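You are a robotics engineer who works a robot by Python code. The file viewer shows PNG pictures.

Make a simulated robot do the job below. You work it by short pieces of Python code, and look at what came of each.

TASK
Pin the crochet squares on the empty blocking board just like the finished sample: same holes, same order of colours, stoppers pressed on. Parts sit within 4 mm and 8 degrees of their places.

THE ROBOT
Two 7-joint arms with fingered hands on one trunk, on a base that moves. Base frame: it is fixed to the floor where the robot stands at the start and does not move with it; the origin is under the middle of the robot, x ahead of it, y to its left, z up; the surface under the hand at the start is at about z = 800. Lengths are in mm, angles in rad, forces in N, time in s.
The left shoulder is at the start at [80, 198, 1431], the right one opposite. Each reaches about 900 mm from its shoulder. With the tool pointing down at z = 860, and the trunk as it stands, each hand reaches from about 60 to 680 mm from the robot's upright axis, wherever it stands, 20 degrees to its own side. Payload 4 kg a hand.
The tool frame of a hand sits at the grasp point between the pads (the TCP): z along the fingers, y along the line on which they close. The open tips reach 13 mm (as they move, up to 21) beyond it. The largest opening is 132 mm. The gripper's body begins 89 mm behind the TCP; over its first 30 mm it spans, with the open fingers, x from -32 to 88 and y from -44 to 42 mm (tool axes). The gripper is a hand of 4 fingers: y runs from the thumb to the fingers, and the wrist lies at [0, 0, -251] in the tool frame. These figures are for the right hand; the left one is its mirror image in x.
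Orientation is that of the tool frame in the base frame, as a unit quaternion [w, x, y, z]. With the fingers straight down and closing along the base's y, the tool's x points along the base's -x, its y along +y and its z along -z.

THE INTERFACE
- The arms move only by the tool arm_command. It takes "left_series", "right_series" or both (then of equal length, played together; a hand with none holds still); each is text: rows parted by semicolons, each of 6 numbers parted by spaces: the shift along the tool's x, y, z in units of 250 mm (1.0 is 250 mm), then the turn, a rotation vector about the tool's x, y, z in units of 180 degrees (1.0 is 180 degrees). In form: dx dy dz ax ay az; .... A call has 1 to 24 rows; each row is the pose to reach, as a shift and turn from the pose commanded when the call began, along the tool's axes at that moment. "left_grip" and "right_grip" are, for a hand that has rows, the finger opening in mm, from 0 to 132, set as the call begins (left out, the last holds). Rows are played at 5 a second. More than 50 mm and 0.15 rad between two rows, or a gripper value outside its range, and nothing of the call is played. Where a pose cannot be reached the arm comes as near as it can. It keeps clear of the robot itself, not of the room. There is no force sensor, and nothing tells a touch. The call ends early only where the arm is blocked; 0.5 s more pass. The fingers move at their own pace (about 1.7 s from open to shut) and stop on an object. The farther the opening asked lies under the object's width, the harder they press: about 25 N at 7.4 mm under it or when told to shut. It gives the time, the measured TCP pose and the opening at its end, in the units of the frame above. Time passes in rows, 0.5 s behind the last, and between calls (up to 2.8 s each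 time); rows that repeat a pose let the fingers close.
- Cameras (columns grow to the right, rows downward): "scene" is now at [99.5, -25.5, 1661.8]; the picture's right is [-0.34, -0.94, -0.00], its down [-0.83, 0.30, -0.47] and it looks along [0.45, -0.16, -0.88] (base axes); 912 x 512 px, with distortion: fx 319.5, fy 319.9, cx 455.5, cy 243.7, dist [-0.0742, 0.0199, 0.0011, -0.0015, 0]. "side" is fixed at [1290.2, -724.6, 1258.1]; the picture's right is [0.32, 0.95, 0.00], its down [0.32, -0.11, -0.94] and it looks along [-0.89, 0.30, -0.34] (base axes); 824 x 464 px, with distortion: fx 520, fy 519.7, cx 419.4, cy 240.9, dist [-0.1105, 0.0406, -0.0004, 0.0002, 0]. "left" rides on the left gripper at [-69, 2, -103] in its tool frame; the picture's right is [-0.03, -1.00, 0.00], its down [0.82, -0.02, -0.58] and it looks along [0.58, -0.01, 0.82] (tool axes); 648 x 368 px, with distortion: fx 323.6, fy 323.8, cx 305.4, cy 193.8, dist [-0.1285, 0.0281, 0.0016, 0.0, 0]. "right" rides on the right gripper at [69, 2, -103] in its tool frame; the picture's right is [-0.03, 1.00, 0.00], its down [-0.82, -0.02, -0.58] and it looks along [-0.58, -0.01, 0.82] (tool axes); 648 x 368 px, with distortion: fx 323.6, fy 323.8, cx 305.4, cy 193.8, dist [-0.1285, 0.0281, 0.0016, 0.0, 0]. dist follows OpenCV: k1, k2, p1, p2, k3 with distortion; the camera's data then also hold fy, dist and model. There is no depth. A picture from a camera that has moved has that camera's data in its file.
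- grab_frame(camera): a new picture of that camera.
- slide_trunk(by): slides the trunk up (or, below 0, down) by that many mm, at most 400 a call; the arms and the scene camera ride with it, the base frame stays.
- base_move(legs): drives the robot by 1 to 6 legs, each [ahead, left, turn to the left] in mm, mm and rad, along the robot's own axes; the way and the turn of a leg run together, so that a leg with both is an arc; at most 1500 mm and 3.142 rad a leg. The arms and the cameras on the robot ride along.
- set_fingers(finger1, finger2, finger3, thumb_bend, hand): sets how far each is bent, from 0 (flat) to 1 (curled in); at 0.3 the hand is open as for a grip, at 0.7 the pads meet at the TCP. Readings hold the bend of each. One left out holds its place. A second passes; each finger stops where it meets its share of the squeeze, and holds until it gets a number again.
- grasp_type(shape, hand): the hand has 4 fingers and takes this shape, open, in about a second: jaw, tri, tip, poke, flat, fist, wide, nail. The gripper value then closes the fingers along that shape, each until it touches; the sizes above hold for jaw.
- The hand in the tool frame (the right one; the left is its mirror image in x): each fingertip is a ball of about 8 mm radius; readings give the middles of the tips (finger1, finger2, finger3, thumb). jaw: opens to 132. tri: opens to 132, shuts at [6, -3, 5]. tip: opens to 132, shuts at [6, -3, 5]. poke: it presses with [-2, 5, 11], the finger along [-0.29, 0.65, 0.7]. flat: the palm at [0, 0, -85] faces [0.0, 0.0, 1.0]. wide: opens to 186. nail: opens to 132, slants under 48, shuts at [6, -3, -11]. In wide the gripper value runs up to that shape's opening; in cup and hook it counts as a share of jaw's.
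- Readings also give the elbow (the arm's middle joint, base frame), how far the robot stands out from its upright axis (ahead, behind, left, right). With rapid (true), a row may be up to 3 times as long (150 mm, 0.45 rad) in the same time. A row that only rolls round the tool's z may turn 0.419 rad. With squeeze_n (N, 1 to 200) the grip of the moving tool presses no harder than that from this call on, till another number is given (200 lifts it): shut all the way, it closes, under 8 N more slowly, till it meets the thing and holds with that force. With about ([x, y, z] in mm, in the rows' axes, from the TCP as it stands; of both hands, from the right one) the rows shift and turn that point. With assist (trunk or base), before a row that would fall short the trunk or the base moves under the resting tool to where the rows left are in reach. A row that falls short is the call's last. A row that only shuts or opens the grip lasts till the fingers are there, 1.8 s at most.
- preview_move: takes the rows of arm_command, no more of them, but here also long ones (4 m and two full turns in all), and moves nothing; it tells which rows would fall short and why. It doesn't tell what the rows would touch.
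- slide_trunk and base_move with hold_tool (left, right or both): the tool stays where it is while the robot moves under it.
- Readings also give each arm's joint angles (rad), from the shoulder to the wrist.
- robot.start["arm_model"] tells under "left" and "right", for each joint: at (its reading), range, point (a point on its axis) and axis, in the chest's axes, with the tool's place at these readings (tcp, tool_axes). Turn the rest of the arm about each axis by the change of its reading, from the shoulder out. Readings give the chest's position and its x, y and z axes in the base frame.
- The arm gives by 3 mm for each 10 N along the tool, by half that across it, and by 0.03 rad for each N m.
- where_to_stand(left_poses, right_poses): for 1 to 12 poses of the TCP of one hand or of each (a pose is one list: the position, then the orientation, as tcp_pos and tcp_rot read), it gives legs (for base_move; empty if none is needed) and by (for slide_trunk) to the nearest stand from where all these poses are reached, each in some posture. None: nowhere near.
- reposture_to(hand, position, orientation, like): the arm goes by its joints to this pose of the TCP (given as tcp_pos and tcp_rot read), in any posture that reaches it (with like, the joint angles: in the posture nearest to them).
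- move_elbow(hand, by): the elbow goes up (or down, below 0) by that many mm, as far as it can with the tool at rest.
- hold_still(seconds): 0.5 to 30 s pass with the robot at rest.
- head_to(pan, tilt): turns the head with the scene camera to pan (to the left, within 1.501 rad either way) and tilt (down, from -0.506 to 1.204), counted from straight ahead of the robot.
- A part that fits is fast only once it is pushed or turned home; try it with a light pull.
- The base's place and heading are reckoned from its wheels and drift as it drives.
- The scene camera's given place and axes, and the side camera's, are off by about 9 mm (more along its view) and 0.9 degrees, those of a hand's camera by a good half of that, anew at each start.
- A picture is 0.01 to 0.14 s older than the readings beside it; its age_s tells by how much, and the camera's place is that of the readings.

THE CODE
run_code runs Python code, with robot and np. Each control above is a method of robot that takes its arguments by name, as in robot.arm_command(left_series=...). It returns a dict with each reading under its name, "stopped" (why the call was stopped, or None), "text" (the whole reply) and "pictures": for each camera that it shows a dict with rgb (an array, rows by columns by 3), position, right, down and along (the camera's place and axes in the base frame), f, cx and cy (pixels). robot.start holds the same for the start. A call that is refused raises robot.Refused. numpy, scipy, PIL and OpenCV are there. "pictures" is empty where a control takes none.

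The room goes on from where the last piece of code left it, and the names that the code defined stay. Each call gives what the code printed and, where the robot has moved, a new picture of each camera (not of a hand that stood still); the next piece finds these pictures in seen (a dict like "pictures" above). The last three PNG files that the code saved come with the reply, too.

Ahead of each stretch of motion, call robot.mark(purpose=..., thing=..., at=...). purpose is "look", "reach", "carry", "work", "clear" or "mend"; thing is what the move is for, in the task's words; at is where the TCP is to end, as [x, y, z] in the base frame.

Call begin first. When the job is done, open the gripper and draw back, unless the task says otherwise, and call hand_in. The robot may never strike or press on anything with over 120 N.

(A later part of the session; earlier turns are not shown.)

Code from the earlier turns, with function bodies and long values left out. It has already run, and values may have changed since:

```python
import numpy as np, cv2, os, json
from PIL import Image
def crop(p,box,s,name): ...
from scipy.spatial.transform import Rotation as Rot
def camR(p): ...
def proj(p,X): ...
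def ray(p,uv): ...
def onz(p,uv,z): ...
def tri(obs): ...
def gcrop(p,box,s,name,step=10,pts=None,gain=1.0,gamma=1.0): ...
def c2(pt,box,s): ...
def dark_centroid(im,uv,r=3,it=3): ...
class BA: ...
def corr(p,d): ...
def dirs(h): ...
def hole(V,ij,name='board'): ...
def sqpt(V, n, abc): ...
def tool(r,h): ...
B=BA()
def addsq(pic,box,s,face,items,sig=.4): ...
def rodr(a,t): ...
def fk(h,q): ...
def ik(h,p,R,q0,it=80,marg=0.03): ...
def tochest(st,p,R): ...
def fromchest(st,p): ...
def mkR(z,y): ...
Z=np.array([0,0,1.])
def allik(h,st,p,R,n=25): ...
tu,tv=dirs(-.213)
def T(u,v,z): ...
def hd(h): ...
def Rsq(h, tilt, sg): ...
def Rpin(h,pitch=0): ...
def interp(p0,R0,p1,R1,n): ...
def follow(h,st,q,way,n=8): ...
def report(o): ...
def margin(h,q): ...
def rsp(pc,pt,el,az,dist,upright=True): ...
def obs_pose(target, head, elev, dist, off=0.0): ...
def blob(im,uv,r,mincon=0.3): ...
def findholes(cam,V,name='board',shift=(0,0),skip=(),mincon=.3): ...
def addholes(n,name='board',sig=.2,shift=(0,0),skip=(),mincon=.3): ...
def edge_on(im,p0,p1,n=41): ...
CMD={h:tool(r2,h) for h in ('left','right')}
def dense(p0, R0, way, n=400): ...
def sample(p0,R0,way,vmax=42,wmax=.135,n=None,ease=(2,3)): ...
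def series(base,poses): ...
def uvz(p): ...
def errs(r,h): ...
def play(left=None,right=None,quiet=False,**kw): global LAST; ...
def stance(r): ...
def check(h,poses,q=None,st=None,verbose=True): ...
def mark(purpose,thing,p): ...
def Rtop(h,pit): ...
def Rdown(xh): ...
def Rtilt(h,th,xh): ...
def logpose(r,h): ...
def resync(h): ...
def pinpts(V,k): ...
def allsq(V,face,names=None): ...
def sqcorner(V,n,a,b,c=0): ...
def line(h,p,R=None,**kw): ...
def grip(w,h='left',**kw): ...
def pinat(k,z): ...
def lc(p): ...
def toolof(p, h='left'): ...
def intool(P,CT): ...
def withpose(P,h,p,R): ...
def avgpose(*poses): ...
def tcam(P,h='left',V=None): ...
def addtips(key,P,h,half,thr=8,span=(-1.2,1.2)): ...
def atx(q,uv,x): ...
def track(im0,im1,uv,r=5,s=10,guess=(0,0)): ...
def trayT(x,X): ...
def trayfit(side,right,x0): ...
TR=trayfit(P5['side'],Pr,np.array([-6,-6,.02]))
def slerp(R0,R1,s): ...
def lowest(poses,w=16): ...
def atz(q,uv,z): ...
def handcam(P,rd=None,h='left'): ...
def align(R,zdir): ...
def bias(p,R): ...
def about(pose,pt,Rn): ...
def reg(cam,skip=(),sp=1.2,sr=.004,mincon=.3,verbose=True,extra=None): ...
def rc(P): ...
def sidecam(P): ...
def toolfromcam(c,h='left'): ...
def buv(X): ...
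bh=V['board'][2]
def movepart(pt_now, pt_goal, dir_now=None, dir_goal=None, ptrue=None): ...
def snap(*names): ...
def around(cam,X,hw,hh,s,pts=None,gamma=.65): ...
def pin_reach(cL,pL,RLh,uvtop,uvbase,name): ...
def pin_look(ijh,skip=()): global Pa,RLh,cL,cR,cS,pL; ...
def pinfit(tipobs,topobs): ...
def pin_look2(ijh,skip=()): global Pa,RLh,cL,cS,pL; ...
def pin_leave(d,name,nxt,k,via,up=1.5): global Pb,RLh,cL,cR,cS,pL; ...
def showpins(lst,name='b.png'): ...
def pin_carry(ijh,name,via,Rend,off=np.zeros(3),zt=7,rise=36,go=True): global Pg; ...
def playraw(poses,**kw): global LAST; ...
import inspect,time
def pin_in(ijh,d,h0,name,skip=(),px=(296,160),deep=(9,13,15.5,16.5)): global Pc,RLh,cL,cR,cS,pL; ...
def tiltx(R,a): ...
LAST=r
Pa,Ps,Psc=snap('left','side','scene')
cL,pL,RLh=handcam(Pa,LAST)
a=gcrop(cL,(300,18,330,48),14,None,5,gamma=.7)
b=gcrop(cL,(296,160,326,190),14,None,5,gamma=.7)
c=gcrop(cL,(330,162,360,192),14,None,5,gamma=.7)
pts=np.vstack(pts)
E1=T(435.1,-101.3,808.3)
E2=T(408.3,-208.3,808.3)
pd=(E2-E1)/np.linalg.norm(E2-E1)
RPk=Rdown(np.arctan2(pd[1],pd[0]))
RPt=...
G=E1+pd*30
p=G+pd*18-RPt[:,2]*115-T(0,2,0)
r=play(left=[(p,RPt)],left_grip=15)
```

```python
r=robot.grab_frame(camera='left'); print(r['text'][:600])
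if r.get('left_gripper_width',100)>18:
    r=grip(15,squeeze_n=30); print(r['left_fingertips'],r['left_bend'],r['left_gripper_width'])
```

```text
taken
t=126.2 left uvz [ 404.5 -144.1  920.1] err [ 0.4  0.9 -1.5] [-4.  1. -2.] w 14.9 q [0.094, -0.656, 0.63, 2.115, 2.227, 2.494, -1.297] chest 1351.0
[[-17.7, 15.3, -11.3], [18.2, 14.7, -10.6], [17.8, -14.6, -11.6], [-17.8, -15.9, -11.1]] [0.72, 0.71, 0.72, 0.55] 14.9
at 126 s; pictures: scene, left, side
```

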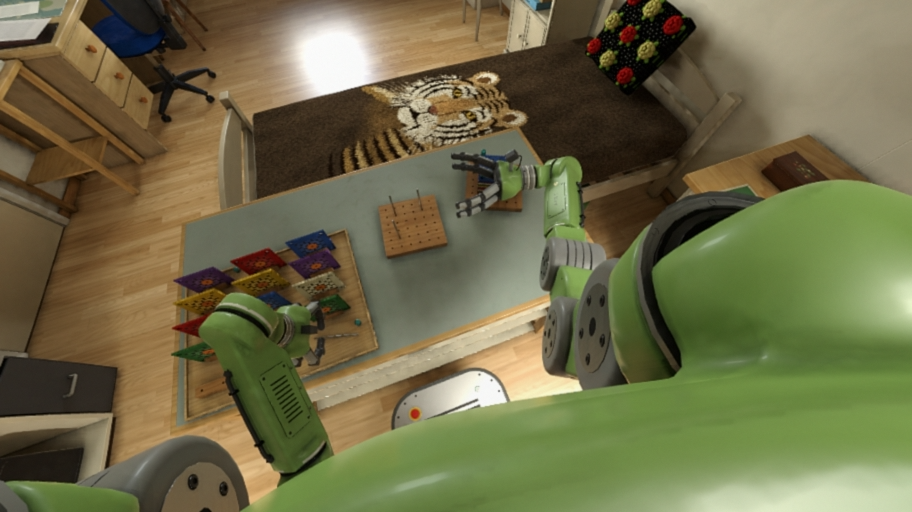

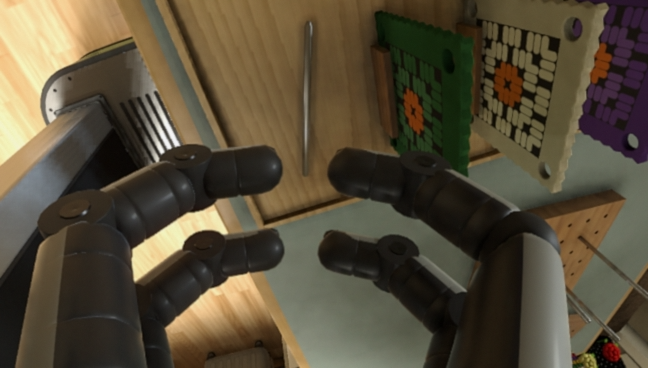

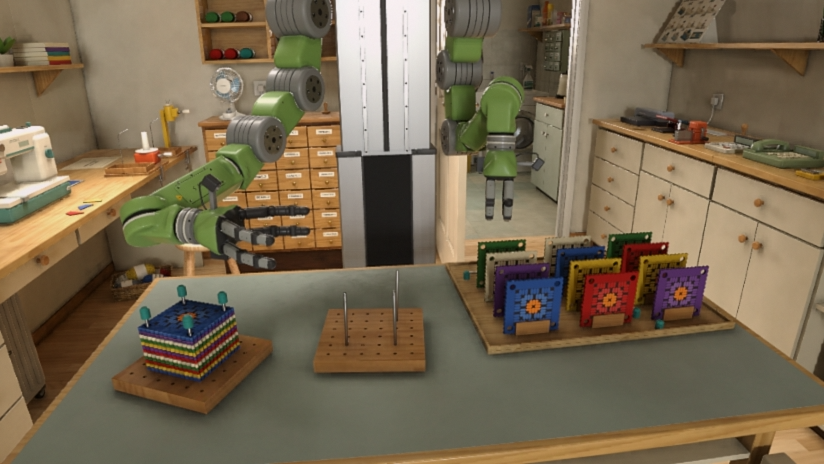

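```python
Pa,Ps,Psc=snap('left','side','scene'); tc=tcam(Pa)
gcrop(Pa,(220,130,390,290),6,'a.png',10,gamma=.55)
for nm,uv,x in (('DIP L near',(186,153),-27),('PIP L near',(73,209),-29),('DIP R near',(427,161),-27),('DIP L far',(205,243),9),('DIP R far',(397,247),9),('outer L',(38,222),-27),('outer L2',(30,300),-18),('outer R',(562,245),-18),('outer R2',(567,320),-18),('nailL',(274,148),-18),('nailR',(340,148),-18)):
    print(nm,atx(tc,uv,x).round(1))
gcrop(Psc,(270,280,390,390),8,'b.png',10,gamma=.7);
```

```text
DIP L near [-27.   34.2 -17.4]
PIP L near [-29.   50.6 -47.7]
DIP R near [-27.  -36.4 -18.7]
DIP L far [  9.   34.2 -17.6]
DIP R far [  9.  -34.4 -17.2]
outer L [-27.   58.8 -50.2]
outer L2 [-18.   55.2 -64.3]
outer R [-18.  -67.8 -44.1]
outer R2 [-18.  -54.5 -66. ]
nailL [-18.   10.5   4.3]
nailR [-18.  -13.4   5.6]
at 126 s; pictures: a.png, b.png
```

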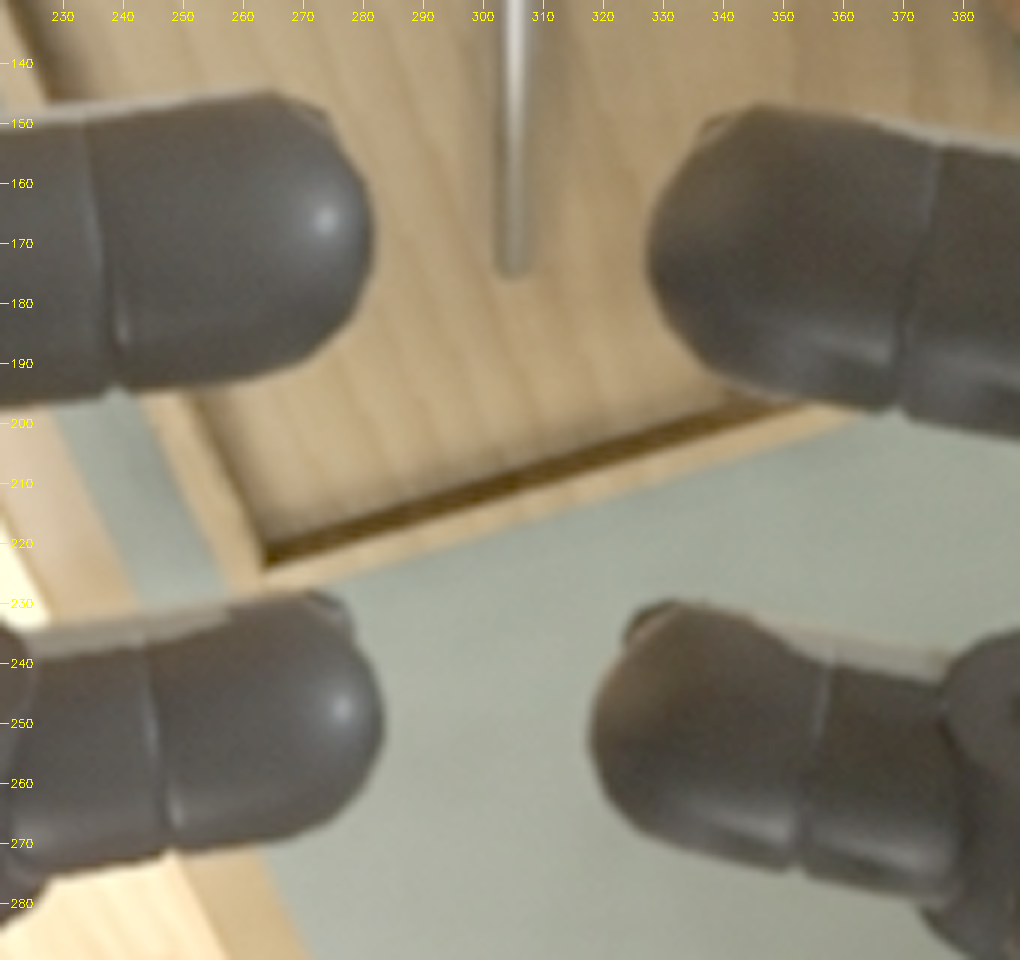

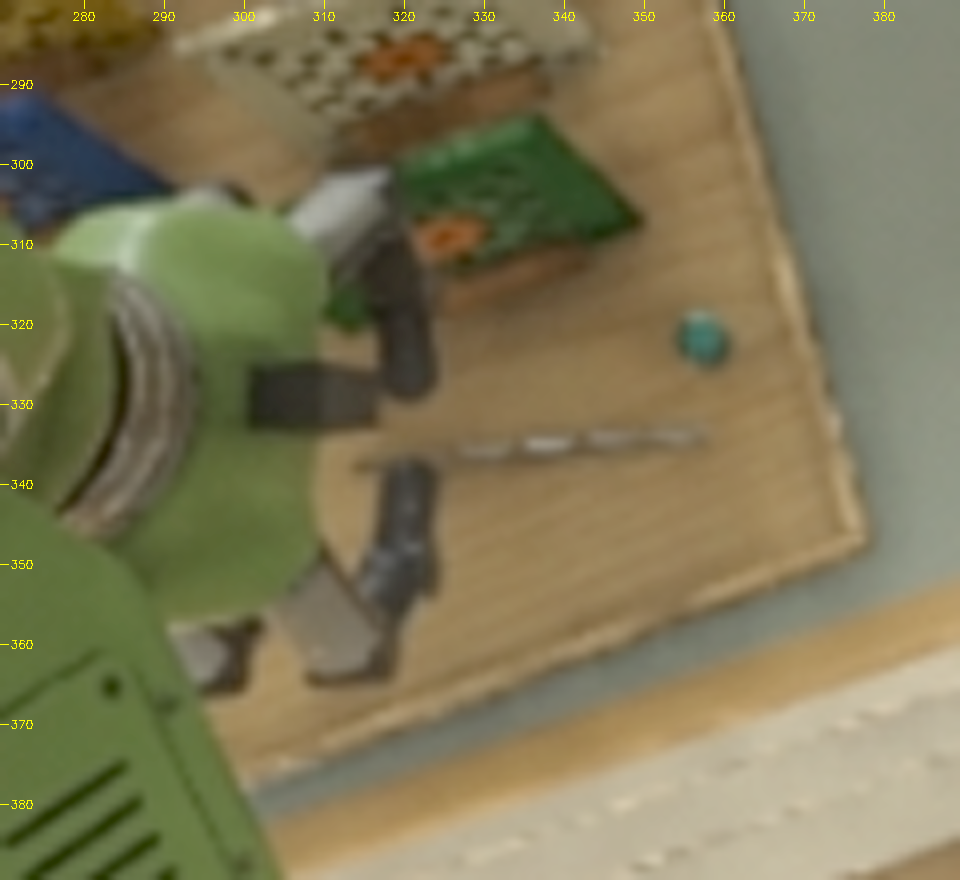

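```python
Pr,=snap('right'); cR=reg(rc(Pr),skip=[(1,4),(4,4),(4,1)])
a=np.hstack([around(cR,hole(B.val,q)[0]+Z*92,10,10,20,None) for q in [(1,4),(4,4),(4,1)]])
b=np.hstack([gcrop(Pa,(298,15,318,35),20,None,5,gamma=.65),gcrop(Pa,(295,162,315,182),20,None,5,gamma=.65),np.zeros((400,400,3),np.uint8)])
Image.fromarray(np.vstack([a,b])).save('a.png')
for q in [(1,4),(4,4),(4,1)]:
    d=hole(B.val,q)[0]+Z*94-cR['position']; print(np.linalg.norm(d),np.degrees(np.arccos(-d[2]/np.linalg.norm(d))))
Image.fromarray(Pr['rgb']).save('b.png')
```

```text
reg n 29 rms 0.0925 d [-0.2  0.5  1.4] [ 2.2 -1.9 -0.5]
299.61991404010706 61.813427481753514
309.8776200944413 62.82508594817082
246.80983061001402 55.011496610794815
at 126 s; pictures: a.png, b.png
```

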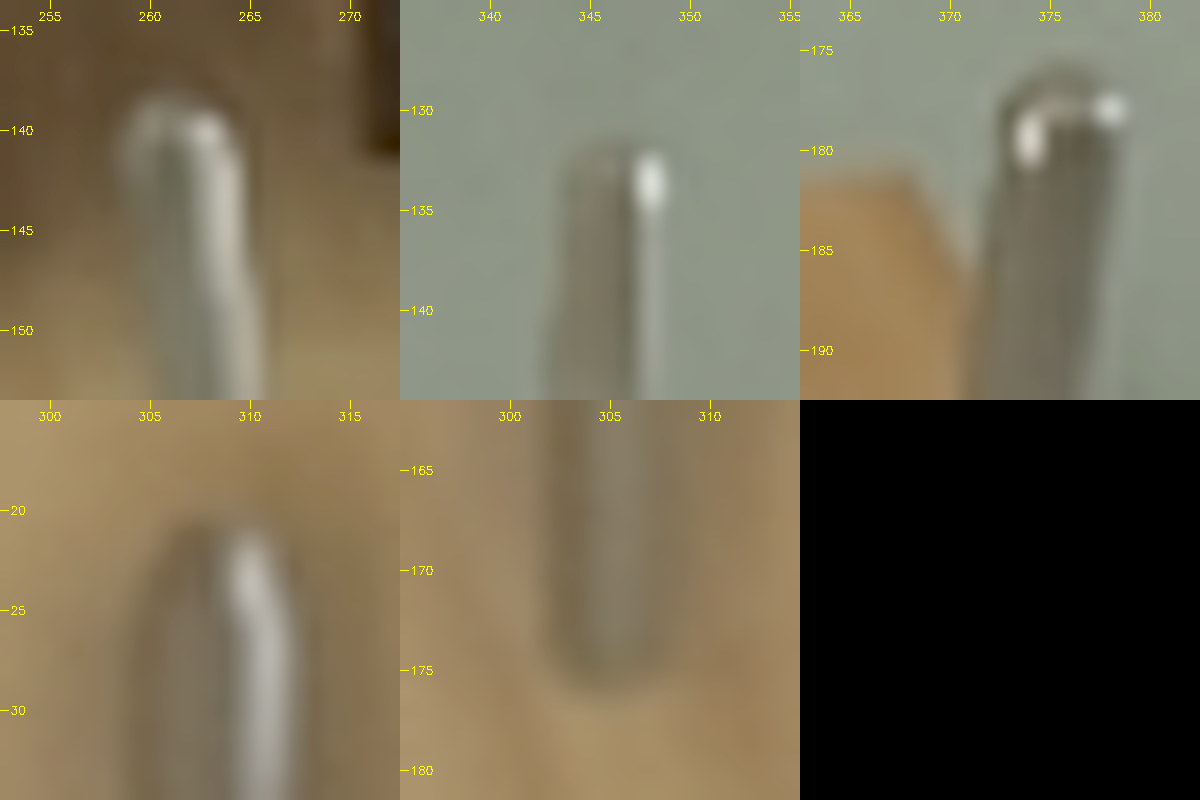

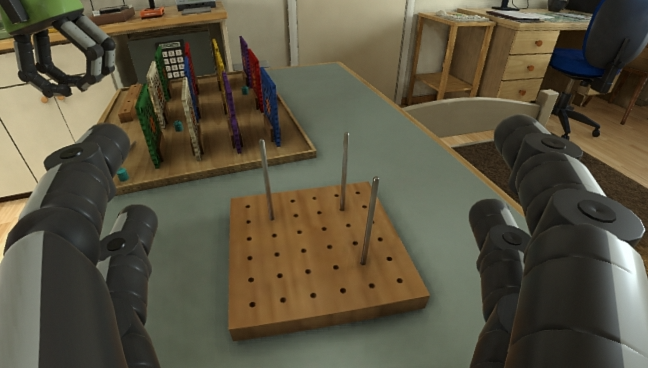

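```python
RPk2=Rdown(np.arctan2(-pd[1],-pd[0])); RPt2=tiltx(RPk2,np.radians(-9))
print(uvz(RPt2[:,2]),uvz(RPt2[:,0]))
G=E1+pd*70; G[2]=806   # floor point under the TCP
nrm=np.cross(Z,pd); nrm*=np.sign(nrm@tu)
def appr(s,sh=-1.0): return G+nrm*sh-RPt2[:,2]*s-T(0,1,0)
p0,R0=CMD['left']
def spin(a): 
    Rk=Rot.from_rotvec(Z*a).as_matrix()@RPk
    return Rot.from_rotvec(pd*np.sign(Rot.from_matrix(RPt@RPk.T).as_rotvec()@pd)*np.radians(9)).as_matrix()@Rk
print(Rot.from_matrix(spin(np.pi)@RPt2.T).magnitude(),Rot.from_matrix(spin(0)@R0.T).magnitude())
Rb=spin(0); ang=np.pi*np.array([.05,.15,.27,.39,.51,.63,.75,.87,.96,1])
ps=[(p0+(appr(112)-p0)*a/np.pi,spin(a)) for a in ang]+[(appr(s),RPt2) for s in (100,80,62,52)]
# keep the lean fixed while the hand rolls
o=check('left',ps)
try: print(robot.preview_move(left_series=series(CMD['left'],ps))['text'][:300])
except Exception as e: print(e)
```

```text
[ 0.15 -0.04 -0.99] [0.24 0.97 0.  ]
3.583869296612451e-17 0.017453292519943292
[ 404. -146.  921.] e 0.0 dq0.14 [ 0.07 -0.63  0.63  2.1   2.18  2.54 -1.16] el [  85. -158. 1047.] wr [ 366. -136. 1169.]
[ 403. -148.  921.] e 0.0 dq0.30 [ 0.06 -0.6   0.56  2.14  2.15  2.57 -0.86] el [  86. -157. 1043.] wr [ 365. -139. 1169.]
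[ 403. -151.  920.] e 0.1 dq0.36 [ 0.05 -0.55  0.49  2.19  2.12  2.6  -0.5 ] el [  87. -156. 1038.] wr [ 365. -141. 1168.]
[ 403. -153.  920.] e 0.1 dq0.36 [ 0.04 -0.51  0.42  2.23  2.09  2.64 -0.14] el [  88. -155. 1034.] wr [ 364. -143. 1168.]
[ 402. -156.  919.] e 0.1 dq0.36 [ 0.03 -0.46  0.34  2.27  2.07  2.67  0.23] el [  89. -155. 1030.] wr [ 364. -146. 1167.]
[ 402. -158.  918.] e 0.1 dq0.36 [ 0.02 -0.42  0.26  2.32  2.04  2.7   0.59] el [  90. -154. 1026.] wr [ 363. -149. 1167.]
[ 401. -161.  918.] e 0.0 dq0.37 [ 0.   -0.38  0.19  2.36  2.02  2.72  0.96] el [  91. -153. 1023.] wr [ 363. -151. 1166.]
[ 401. -163.  917.] e 0.0 dq0.37 [-0.01 -0.34  0.12  2.4   2.    2.74  1.33] el [  91. -153. 1021.] wr [ 362. -154. 1165.]
[ 400. -165.  917.] e 0.0 dq0.28 [-0.02 -0.31  0.07  2.43  1.99  2.75  1.61] el [  92. -152. 1020.] wr [ 362. -155. 1165.]
[ 400. -166.  917.] e 0.0 dq0.13 [-0.02 -0.3   0.05  2.44  1.99  2.75  1.74] el [  92. -152. 1019.] wr [ 362. -156. 1165.]
[ 402. -166.  905.] e 0.0 dq0.11 [-0.02 -0.28 -0.02  2.44  2.09  2.63  1.84] el [  88. -152. 1019.] wr [ 364. -157. 1153.]
[ 405. -167.  885.] e 0.1 dq0.16 [-0.03 -0.26 -0.09  2.42  2.21  2.47  1.97] el [  82. -151. 1019.] wr [ 367. -157. 1133.]
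[ 408. -168.  867.] e 0.0 dq0.12 [-0.03 -0.26 -0.12  2.38  2.3   2.35  2.06] el [  78. -151. 1019.] wr [ 370. -158. 1115.]
[ 409. -168.  857.] e 0.0 dq0.06 [-0.03 -0.25 -0.14  2.36  2.34  2.29  2.1 ] el [  76. -151. 1020.] wr [ 371. -159. 1106.]
every row is in reach
left fingertips at the last pose, as now bent (base frame): [[368.0, -271.0, 870.0], [384.0, -239.0, 870.0], [357.0, -226.0, 865.0], [341.0, -258.0, 865.0]]
at 126 s; pictures: scene, side
```

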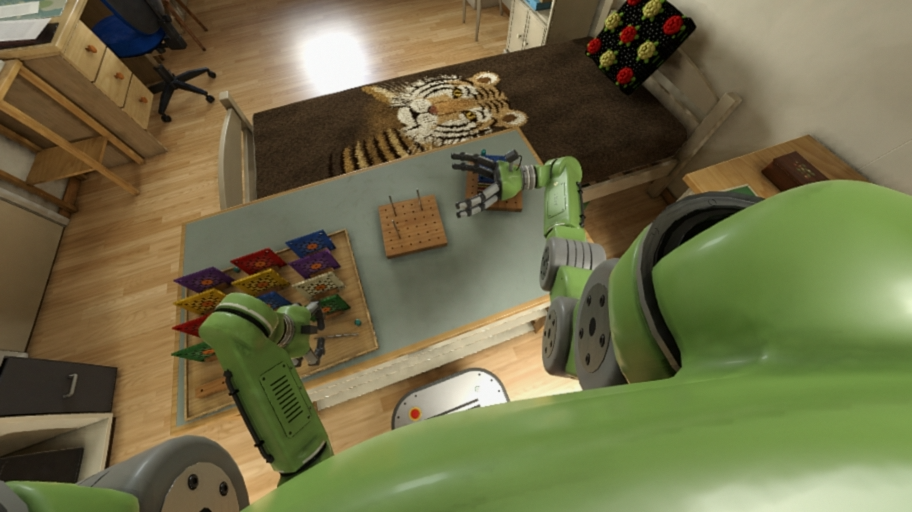

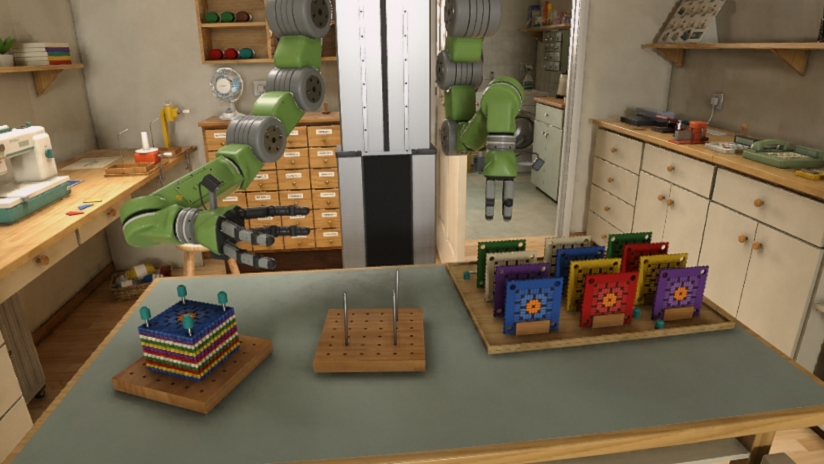

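```python
ps=[(p0+(appr(112)-p0)*a/np.pi,spin(a)) for a in ang]+[(appr(s),RPt2) for s in (100,78,54,36,26)]
mark('mend','dropped pin',appr(26))
try: r=play(left=ps,left_grip=11.5)
except robot.Refused as e:
    print('refused',e)
    pm=appr(112); ps=[(pm,spin(.1))]+[(pm,spin(a)) for a in np.linspace(.1,np.pi,9)[1:]]+[(appr(s),RPt2) for s in (100,78,54,36,26)]
    r=play(left=ps,left_grip=11.5)
print(r['left_fingertips'])
Pa,Pr=snap('left','right'); Image.fromarray(gcrop(Pr,(0,40,200,200),5,None,10,gamma=.7)).save('b.png')
```

```text
refused row 2 steps farther than a row can; nothing moved
t=129.4 left uvz [ 413.4 -170.   831.6] err [ 0.2 -1.  -0.1] [-3. -1.  4.] w 11.1 q [-0.031, -0.293, -0.089, 2.255, 2.442, 2.129, 2.201] chest 1352.0
[[-18.5, 13.7, -10.6], [17.9, 13.4, -10.9], [17.8, -14.4, -10.7], [-17.6, -13.2, -10.3]]
at 129 s; pictures: scene, left, side, b.png
```

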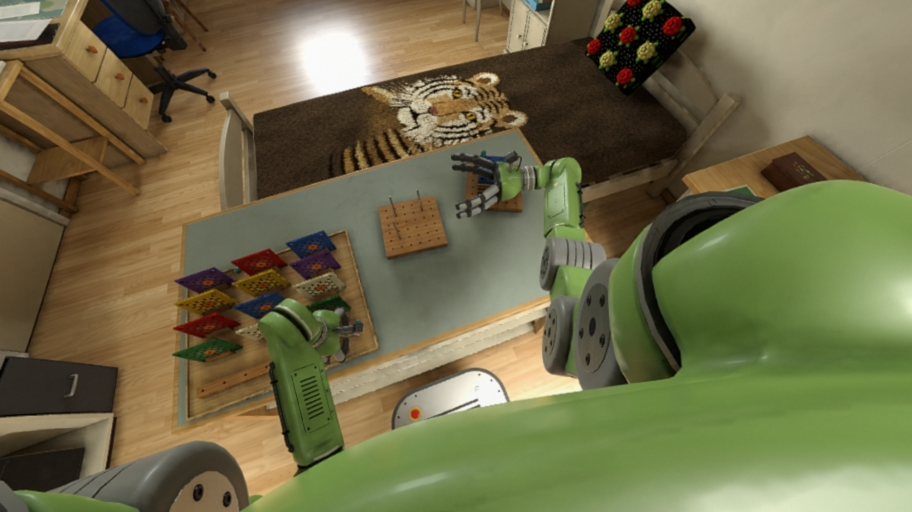

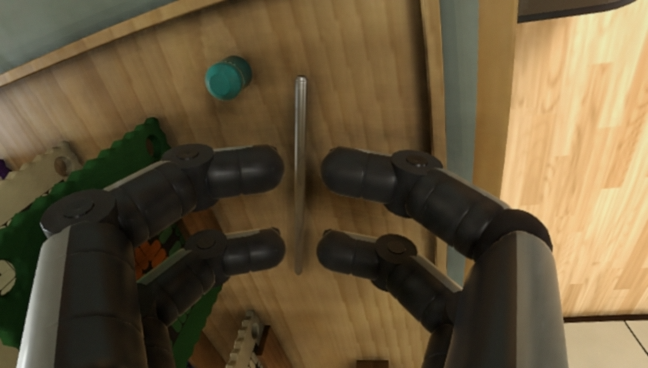

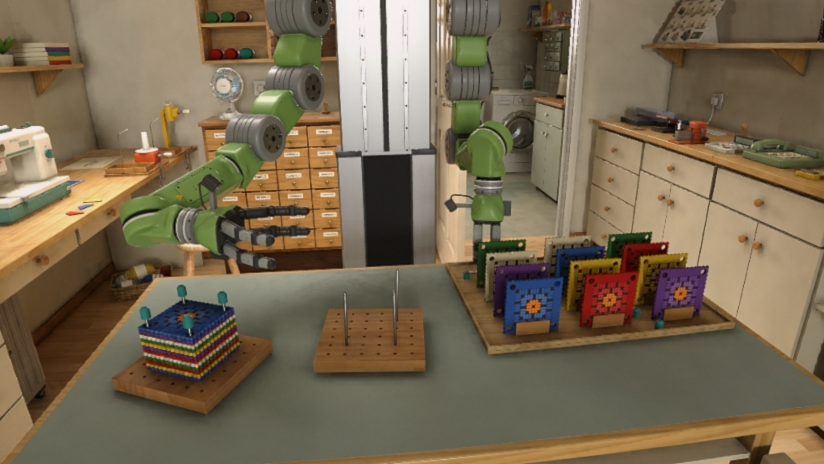

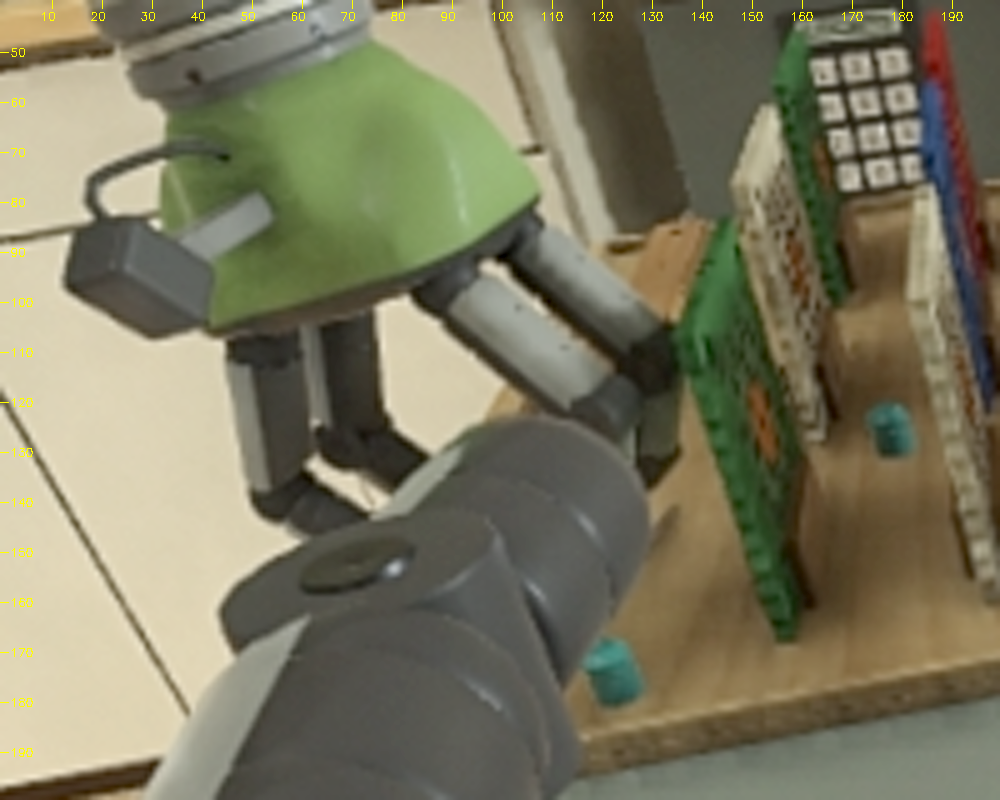

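```python
cL2,pL,RLh=handcam(Pa,LAST)
Image.fromarray(np.hstack([gcrop(Pa,(290,66,314,90),18,None,5,gamma=.65),gcrop(Pa,(286,258,310,282),18,None,5,gamma=.55),gcrop(Pa,(200,52,254,106),8,None,10,gamma=.65)])).save('a.png')
print(uvz(pL),uvz(CMD['left'][0]))
```

```text
[ 413.25 -169.05  831.66] [ 413.18 -168.97  831.68]
at 129 s; pictures: a.png
```

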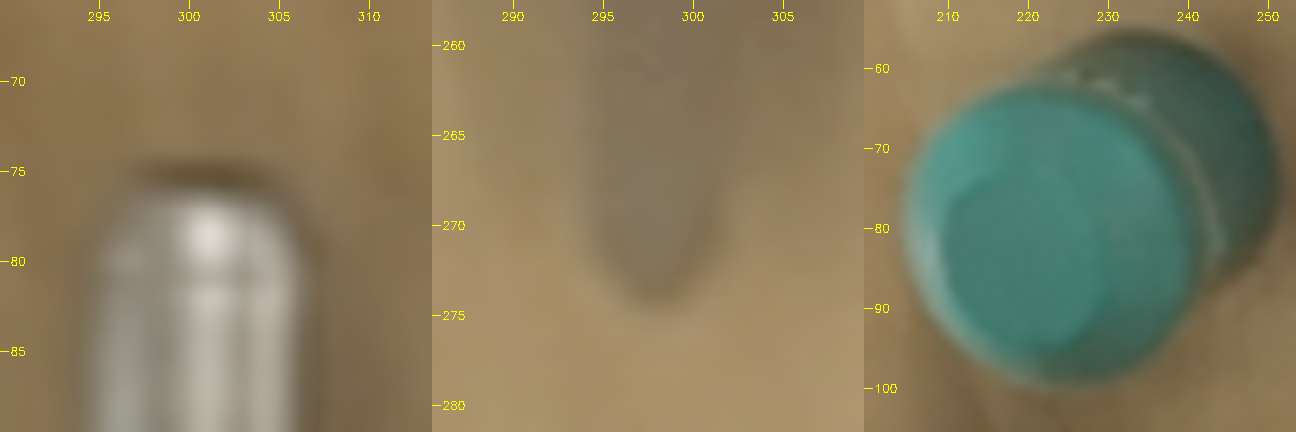

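```python
for zf in (805,806,807,808):
    e2=atz(cL2,(300.7,75.7),zf+2.25); e1=atz(cL2,(298.0,273.0),zf+2.25); print(zf,uvz(e1).round(1),uvz(e2).round(1),np.linalg.norm(e1-e2).round(1),(RLh.T@(e1-pL)).round(1),(RLh.T@(e2-pL)).round(1))
s_=atz(cL2,(219.5,84),806+16); print(uvz(s_),RLh.T@(s_-pL)); s_=atz(cL2,(235,72.5),806); print(uvz(s_),RLh.T@(s_-pL))
# tray floor from the bundle data: square bottoms
print(B.val['sqz'],B.val['sqw'])
```

```text
805 [ 436.1 -100.5  807.2] [ 409.4 -207.9  807.2] 110.7 [72.1  1.8 25. ] [-38.7   1.6  25. ]
806 [ 435.6 -101.6  808.2] [ 409.1 -208.2  808.2] 109.8 [70.9  1.8 23.9] [-38.9   1.6  24. ]
807 [ 435.2 -102.6  809.2] [ 408.9 -208.4  809.2] 108.9 [69.7  1.8 22.9] [-39.2   1.6  23. ]
808 [ 434.7 -103.7  810.2] [ 408.7 -208.6  810.2] 108.0 [68.6  1.7 21.9] [-39.5   1.6  22. ]
[ 435.64 -213.82  822.  ] [-38.09  30.55  14.68]
[ 435.65 -213.95  806.  ] [-38.2   28.07  30.49]
[855.19] [48.51]
at 129 s; pictures: none, as the robot has not moved
```

```python
p,R=CMD['left']; d=R@np.array([2,0.9,28.6])
pf=p+d
for nm,q in (('PIP',[28,59.4,-47.7]),('PIP2',[18,60,-47.7]),('DIP',[28,42,-17.3])): print(nm,uvz(pL+d+RLh@q).round(1))
mark('mend','dropped pin',pf)
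play(left=[(p+d*f,R) for f in (.4,.75,.93,1)])
Pa,Pr=snap('left','right'); 
r=play(left=[(pf,R)],left_grip=0,squeeze_n=5); print(r['left_fingertips'])
Pb,=snap('left')
Image.fromarray(np.hstack([gcrop(P,(240,70,360,300),4,None,10,gamma=.55) for P in (Pa,Pb)])).save('a.png')
```

```text
PIP [ 475.3 -153.5  860. ]
PIP2 [ 473.5 -163.3  860.1]
DIP [ 463.3 -150.5  827.2]
t=130.5 left uvz [ 417.5 -166.9  805.3] err [-1.3  1.4  1.7] [-1.  0.  4.] w 11.3 q [-0.023, -0.272, -0.12, 2.178, 2.515, 1.998, 2.262] chest 1353.0
t=131.2 left uvz [ 417.5 -167.2  805.2] err [-1.4  1.1  1.6] [-0. -1.  6.] w 0.0 q [-0.024, -0.272, -0.12, 2.18, 2.515, 1.998, 2.264] chest 1352.9
[[-17.6, 8.4, -9.7], [17.6, 8.3, -9.8], [18.2, -7.8, -9.8], [-17.8, -8.1, -9.2]]
at 131 s; pictures: scene, left, side, a.png
```

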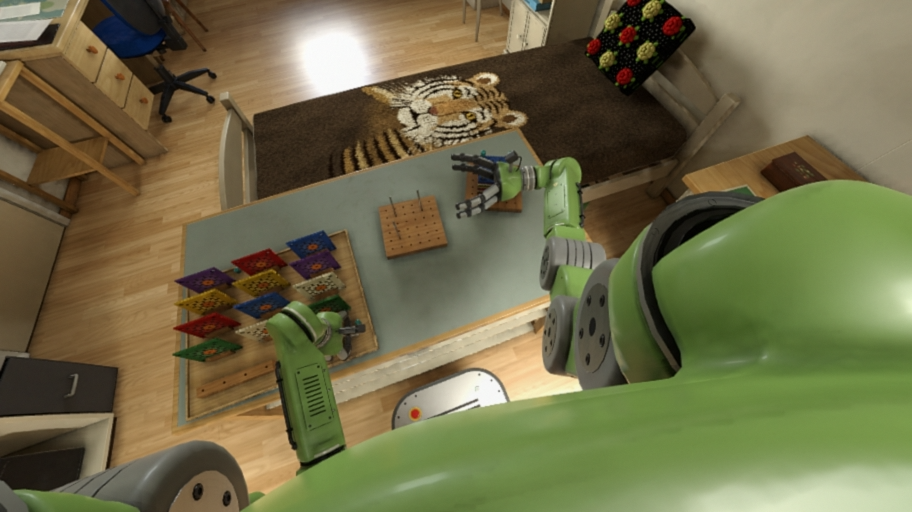

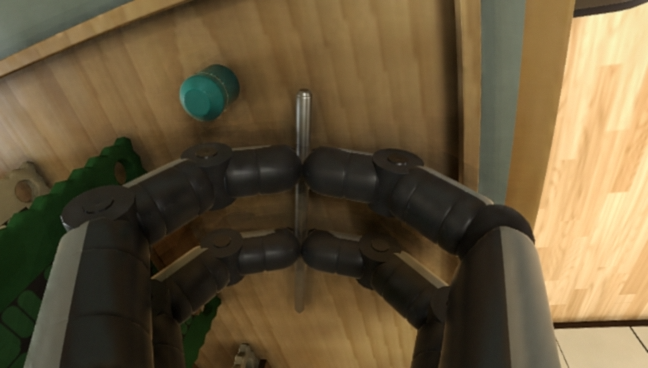

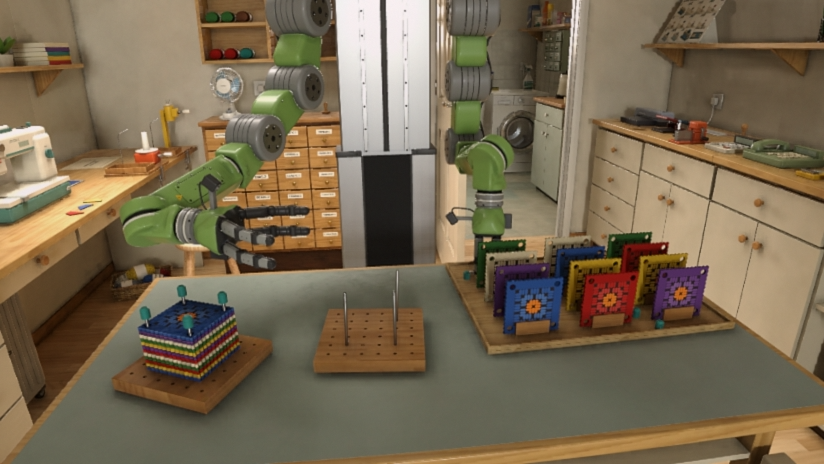

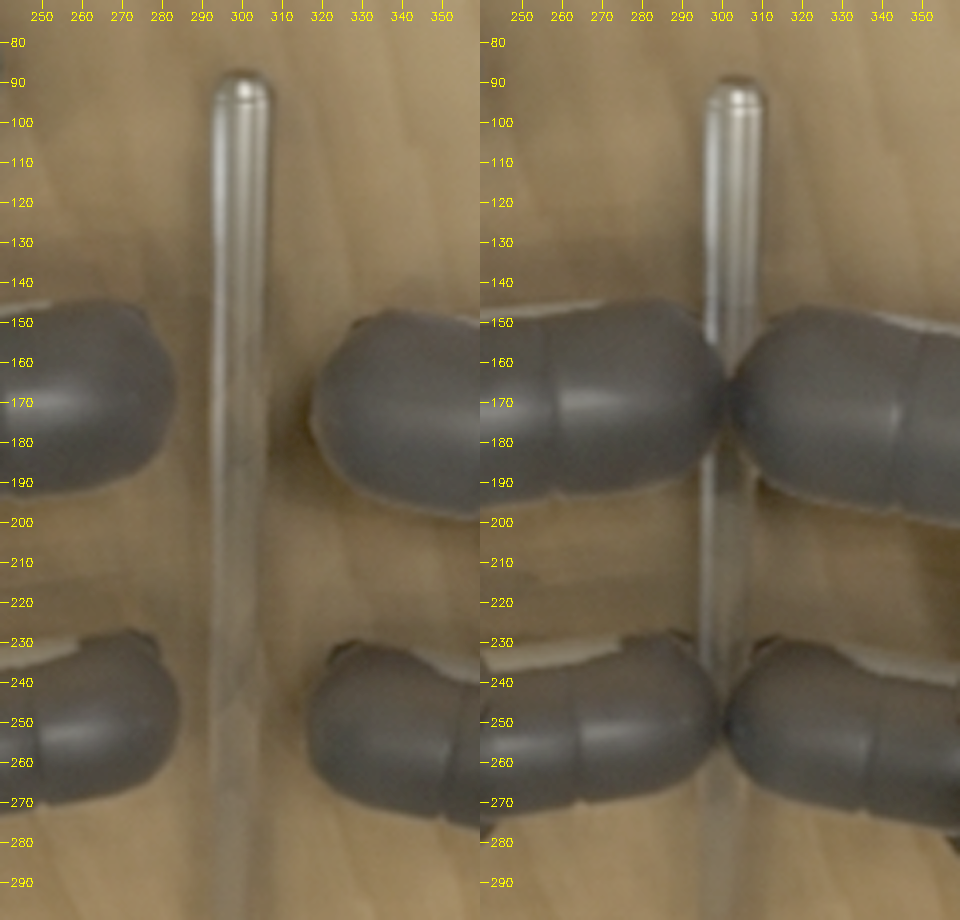

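```python
p,R=CMD['left']; up=-R[:,2]
mark('mend','dropped pin',p+up*14)
r=play(left=[(p+up*s,R) for s in (3,8,14)]); print(r['left_fingertips'])
Pc,=snap('left')
Image.fromarray(np.hstack([gcrop(P,(240,70,360,330),4,None,10,gamma=.55) for P in (Pb,Pc)])).save('a.png')
```

```text
t=132.3 left uvz [ 416.2 -167.3  816. ] err [-0.6  0.5 -1.4] [-2. -3.  5.] w 0.0 q [-0.023, -0.286, -0.099, 2.215, 2.482, 2.058, 2.231] chest 1353.3
[[-17.6, 8.4, -9.7], [17.6, 8.3, -9.8], [18.2, -7.8, -9.8], [-17.5, -7.9, -10.6]]
at 132 s; pictures: scene, left, side, a.png
```

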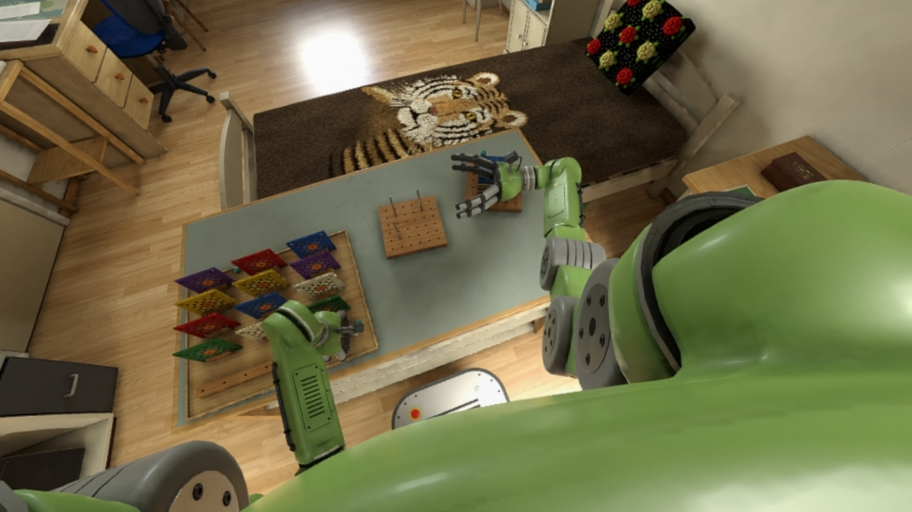

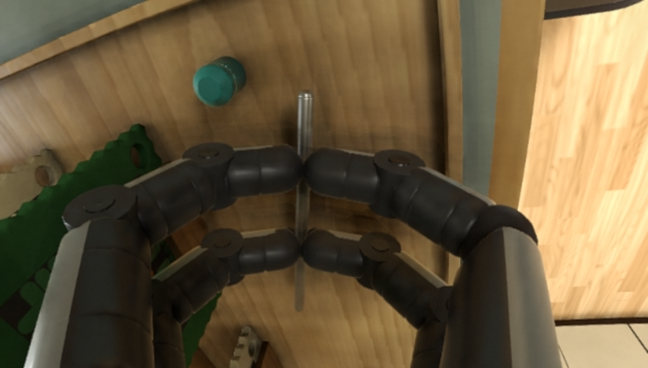

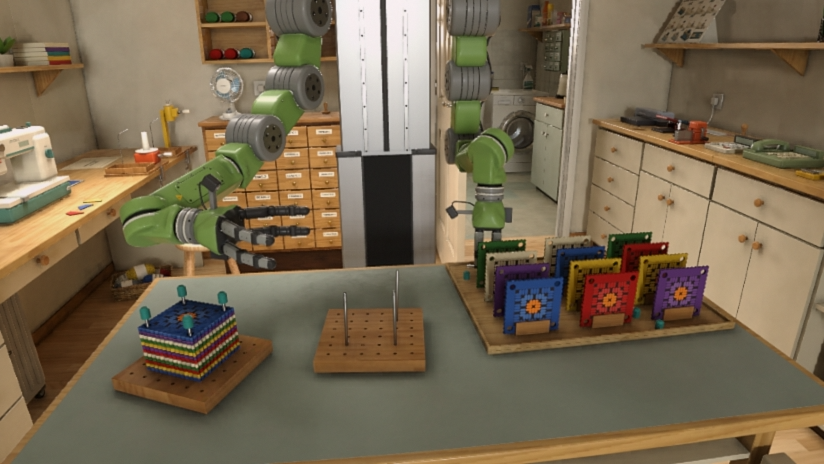

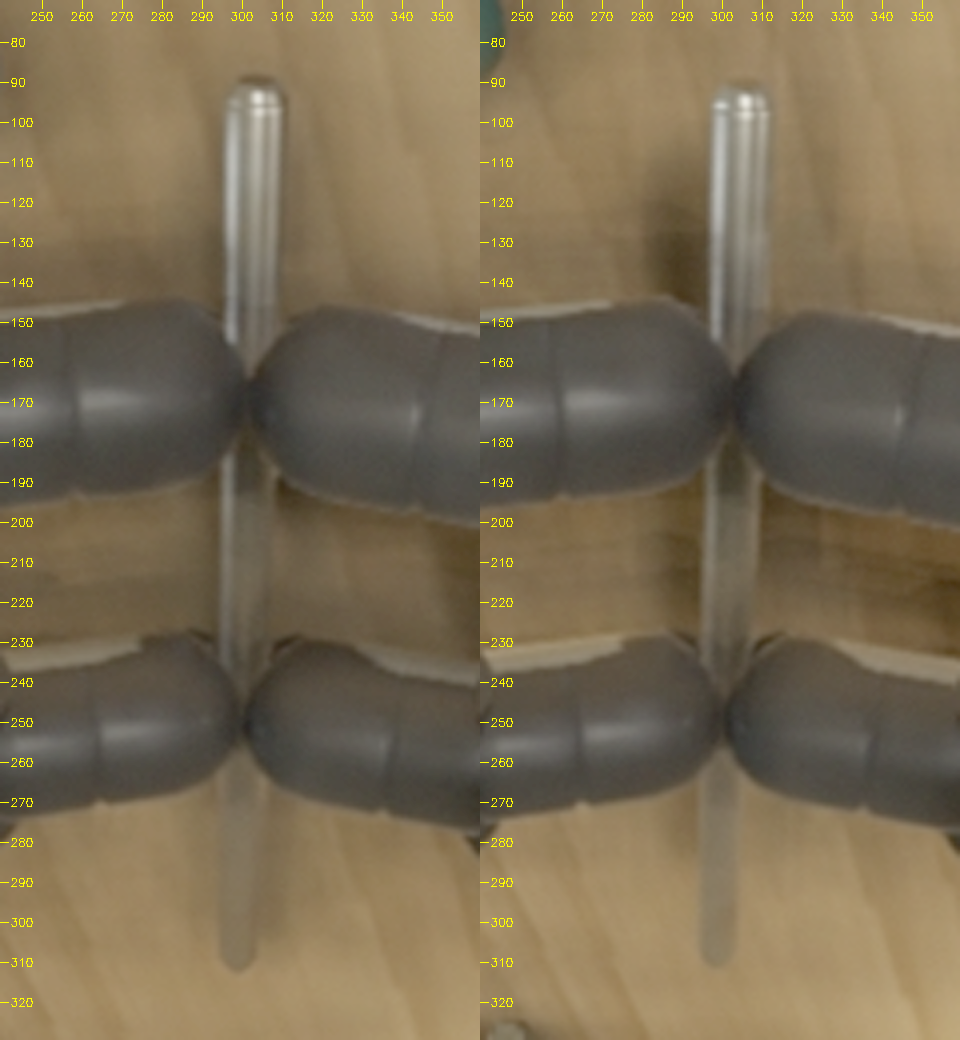

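```python
tipT=np.array([69.5,0,-3.5])
p0,R0=CMD['left']; Rins=Rpin(bh)
def attip(X,R): return (X-R@tipT,R)
t0=p0+R0@tipT; print(uvz(t0))
way=[(p0-R0[:,2]*22,R0),(T(408,-215,852),R0),attip(T(432,-262,845),slerp(R0,Rins,.14)),attip(T(462,-330,812),slerp(R0,Rins,.36)),attip(T(510,-400,809),slerp(R0,Rins,.72)),attip(T(545,-436,810),Rins)]
ps=sample(p0,R0,way,vmax=26,wmax=.11,ease=(3,3)); print(len(ps))
o=check('left',ps,verbose=False)
for (p,R),oo in zip(ps,o):
    pts=np.array([[sx*28,sy*yy,zz] for sx in(-1,1) for sy in(-1,1) for yy,zz in((60,-48),(40,-10),(46,-95))])@R.T+p
    k=pts[:,2].argmin()
    print(uvz(p).round(0),'tip',uvz(p+R@tipT).round(0),'slope',np.degrees(np.arcsin(-R[2,0])).round(0),'low',uvz(pts[k]).round(0),'maxu',uvz(pts[(pts@tu).argmax()]).round(0),round(oo[0],1),oo[2])
print(robot.preview_move(left_series=series(CMD['left'],ps[1::2]+[ps[-1]]))['text'][:300])
```

```text
[ 433.1  -100.25  820.86]
25
[ 415. -169.  826.] tip [ 432. -101.  829.] slope -0.0 low [ 369. -186.  829.] maxu [ 472. -154.  883.] 0.0 [-0.03 -0.29 -0.09  2.23  2.45  2.11  2.21]
[ 413. -178.  840.] tip [ 429. -110.  843.] slope -0.0 low [ 366. -195.  843.] maxu [ 470. -163.  896.] 0.0 [-0.07 -0.29 -0.07  2.26  2.41  2.17  2.21]
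[ 410. -202.  848.] tip [ 426. -134.  851.] slope 0.0 low [ 377. -165.  851.] maxu [ 467. -187.  905.] 0.0 [-0.18 -0.29 -0.06  2.28  2.37  2.21  2.29]
[ 411. -228.  851.] tip [ 426. -160.  853.] slope 1.0 low [ 377. -191.  853.] maxu [ 467. -210.  908.] 0.0 [-0.27 -0.29 -0.06  2.28  2.39  2.19  2.42]
[ 414. -253.  853.] tip [ 427. -185.  852.] slope 3.0 low [ 379. -218.  852.] maxu [ 468. -232.  910.] 0.0 [-0.34 -0.28 -0.07  2.28  2.43  2.13  2.57]
[ 418. -279.  853.] tip [ 428. -210.  850.] slope 6.0 low [ 382. -245.  851.] maxu [ 470. -253.  911.] 0.0 [-0.42 -0.26 -0.08  2.28  2.48  2.06  2.72]
[ 424. -304.  853.] tip [ 431. -235.  846.] slope 8.0 low [ 386. -272.  848.] maxu [ 472. -273.  911.] 0.0 [-0.48 -0.25 -0.09  2.26  2.53  1.96  2.89]
[ 432. -329.  852.] tip [ 435. -260.  841.] slope 12.0 low [ 393. -299.  843.] maxu [ 476. -291.  910.] 14.0 [-0.49 -0.1  -0.35  2.38  2.6   1.9   2.97]
[ 441. -350.  850.] tip [ 441. -282.  834.] slope 16.0 low [ 401. -324.  837.] maxu [ 480. -305.  907.] 39.7 [-0.43 -0.07 -0.35  2.37  2.7   1.86  2.97]
[ 452. -365.  848.] tip [ 448. -299.  826.] slope 21.0 low [ 410. -343.  831.] maxu [ 486. -366.  922.] 61.3 [-0.36 -0.07 -0.35  2.35  2.83  1.77  2.97]
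[ 461. -378.  847.] tip [ 455. -314.  820.] slope 25.0 low [ 420. -359.  827.] maxu [ 493. -389.  884.] 87.9 [-0.34 -0.03 -0.35  2.37  2.83  1.82  2.97]
[ 471. -388.  848.] tip [ 462. -327.  816.] slope 30.0 low [ 429. -374.  824.] maxu [ 501. -394.  886.] 115.8 [-0.32  0.   -0.35  2.39  2.83  1.87  2.97]
[ 479. -396.  849.] tip [ 468. -339.  812.] slope 35.0 low [ 438. -387.  823.] maxu [ 508. -398.  890.] 143.9 [-0.3   0.03 -0.35  2.43  2.83  1.92  2.97]
[ 488. -404.  852.] tip [ 475. -350.  810.] slope 40.0 low [ 447. -399.  823.] maxu [ 515. -400.  894.] 171.9 [-0.27  0.06 -0.35  2.46  2.83  1.97  2.97]
[ 496. -410.  855.] tip [ 482. -360.  809.] slope 44.0 low [ 456. -410.  825.] maxu [ 521. -402.  898.] 199.7 [-0.24  0.08 -0.35  2.5   2.83  2.02  2.97]
[ 503. -415.  859.] tip [ 488. -370.  808.] slope 49.0 low [ 466. -420.  827.] maxu [ 525. -402.  902.] 227.4 [-0.21  0.1  -0.35  2.54  2.83  2.07  2.97]
[ 510. -420.  863.] tip [ 495. -380.  808.] slope 54.0 low [ 475. -430.  829.] maxu [ 530. -402.  905.] 251.1 [-0.17  0.12 -0.35  2.54  2.83  2.12  2.97]
[ 517. -424.  866.] tip [ 502. -389.  807.] slope 59.0 low [ 483. -438.  831.] maxu [ 533. -402.  907.] 271.8 [-0.18  0.15 -0.42  2.47  2.83  2.03  2.97]
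[ 523. -427.  868.] tip [ 509. -398.  807.] slope 64.0 low [ 492. -446.  834.] maxu [ 536. -401.  909.] 298.7 [-0.14  0.16 -0.42  2.5   2.83  2.08  2.97]
[ 528. -430.  871.] tip [ 516. -406.  807.] slope 70.0 low [ 501. -453.  837.] maxu [ 538. -400.  910.] 325.6 [-0.11  0.17 -0.42  2.53  2.83  2.12  2.97]
[ 534. -432.  873.] tip [ 523. -414.  807.] slope 75.0 low [ 509. -460.  840.] maxu [ 539. -399.  910.] 352.6 [-0.07  0.19 -0.42  2.54  2.83  2.17  2.97]
[ 539. -434.  876.] tip [ 530. -422.  808.] slope 80.0 low [ 518. -466.  844.] maxu [ 541. -397.  910.] 380.2 [ 0.    0.24 -0.4   2.54  2.83  2.29  2.97]
[ 544. -435.  878.] tip [ 537. -429.  809.] slope 85.0 low [ 526. -471.  847.] maxu [ 542. -396.  909.] 406.7 [ 0.05  0.22 -0.35  2.54  2.83  2.35  2.97]
[ 547. -436.  879.] tip [ 542. -434.  809.] slope 88.0 low [ 532. -474.  850.] maxu [ 542. -396.  908.] 424.0 [ 0.1   0.22 -0.33  2.54  2.83  2.4   2.97]
code90:12: RuntimeWarning: invalid value encountered in arcsin
  print(uvz(p).round(0),'tip',uvz(p+R@tipT).round(0),'slope',np.degrees(np.arcsin(-R[2,0])).round(0),'low',uvz(pts[k]).round(0),'maxu',uvz(pts[(pts@tu).argmax()]).round(0),round(oo[0],1),oo[2])
[ 548. -436.  880.] tip [ 545. -436.  810.] slope nan low [ 495. -491.  852.] maxu [ 543. -396.  908.] 432.8 [ 0.12  0.21 -0.31  2.54  2.83  2.42  2.97]
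left hand would fall short: row 4, 5, 6, 7, 8, 9, 10, 11, 12, 13 (row 4: joint 7 at its end (1 is at the shoulder); short by 8.0 mm and 0.035 rad; another posture of the arm reaches the last pose; with assist the robot looks for a place from which the rows are in reach)
left fingertips at the last p
at 132 s; pictures: scene, side
```

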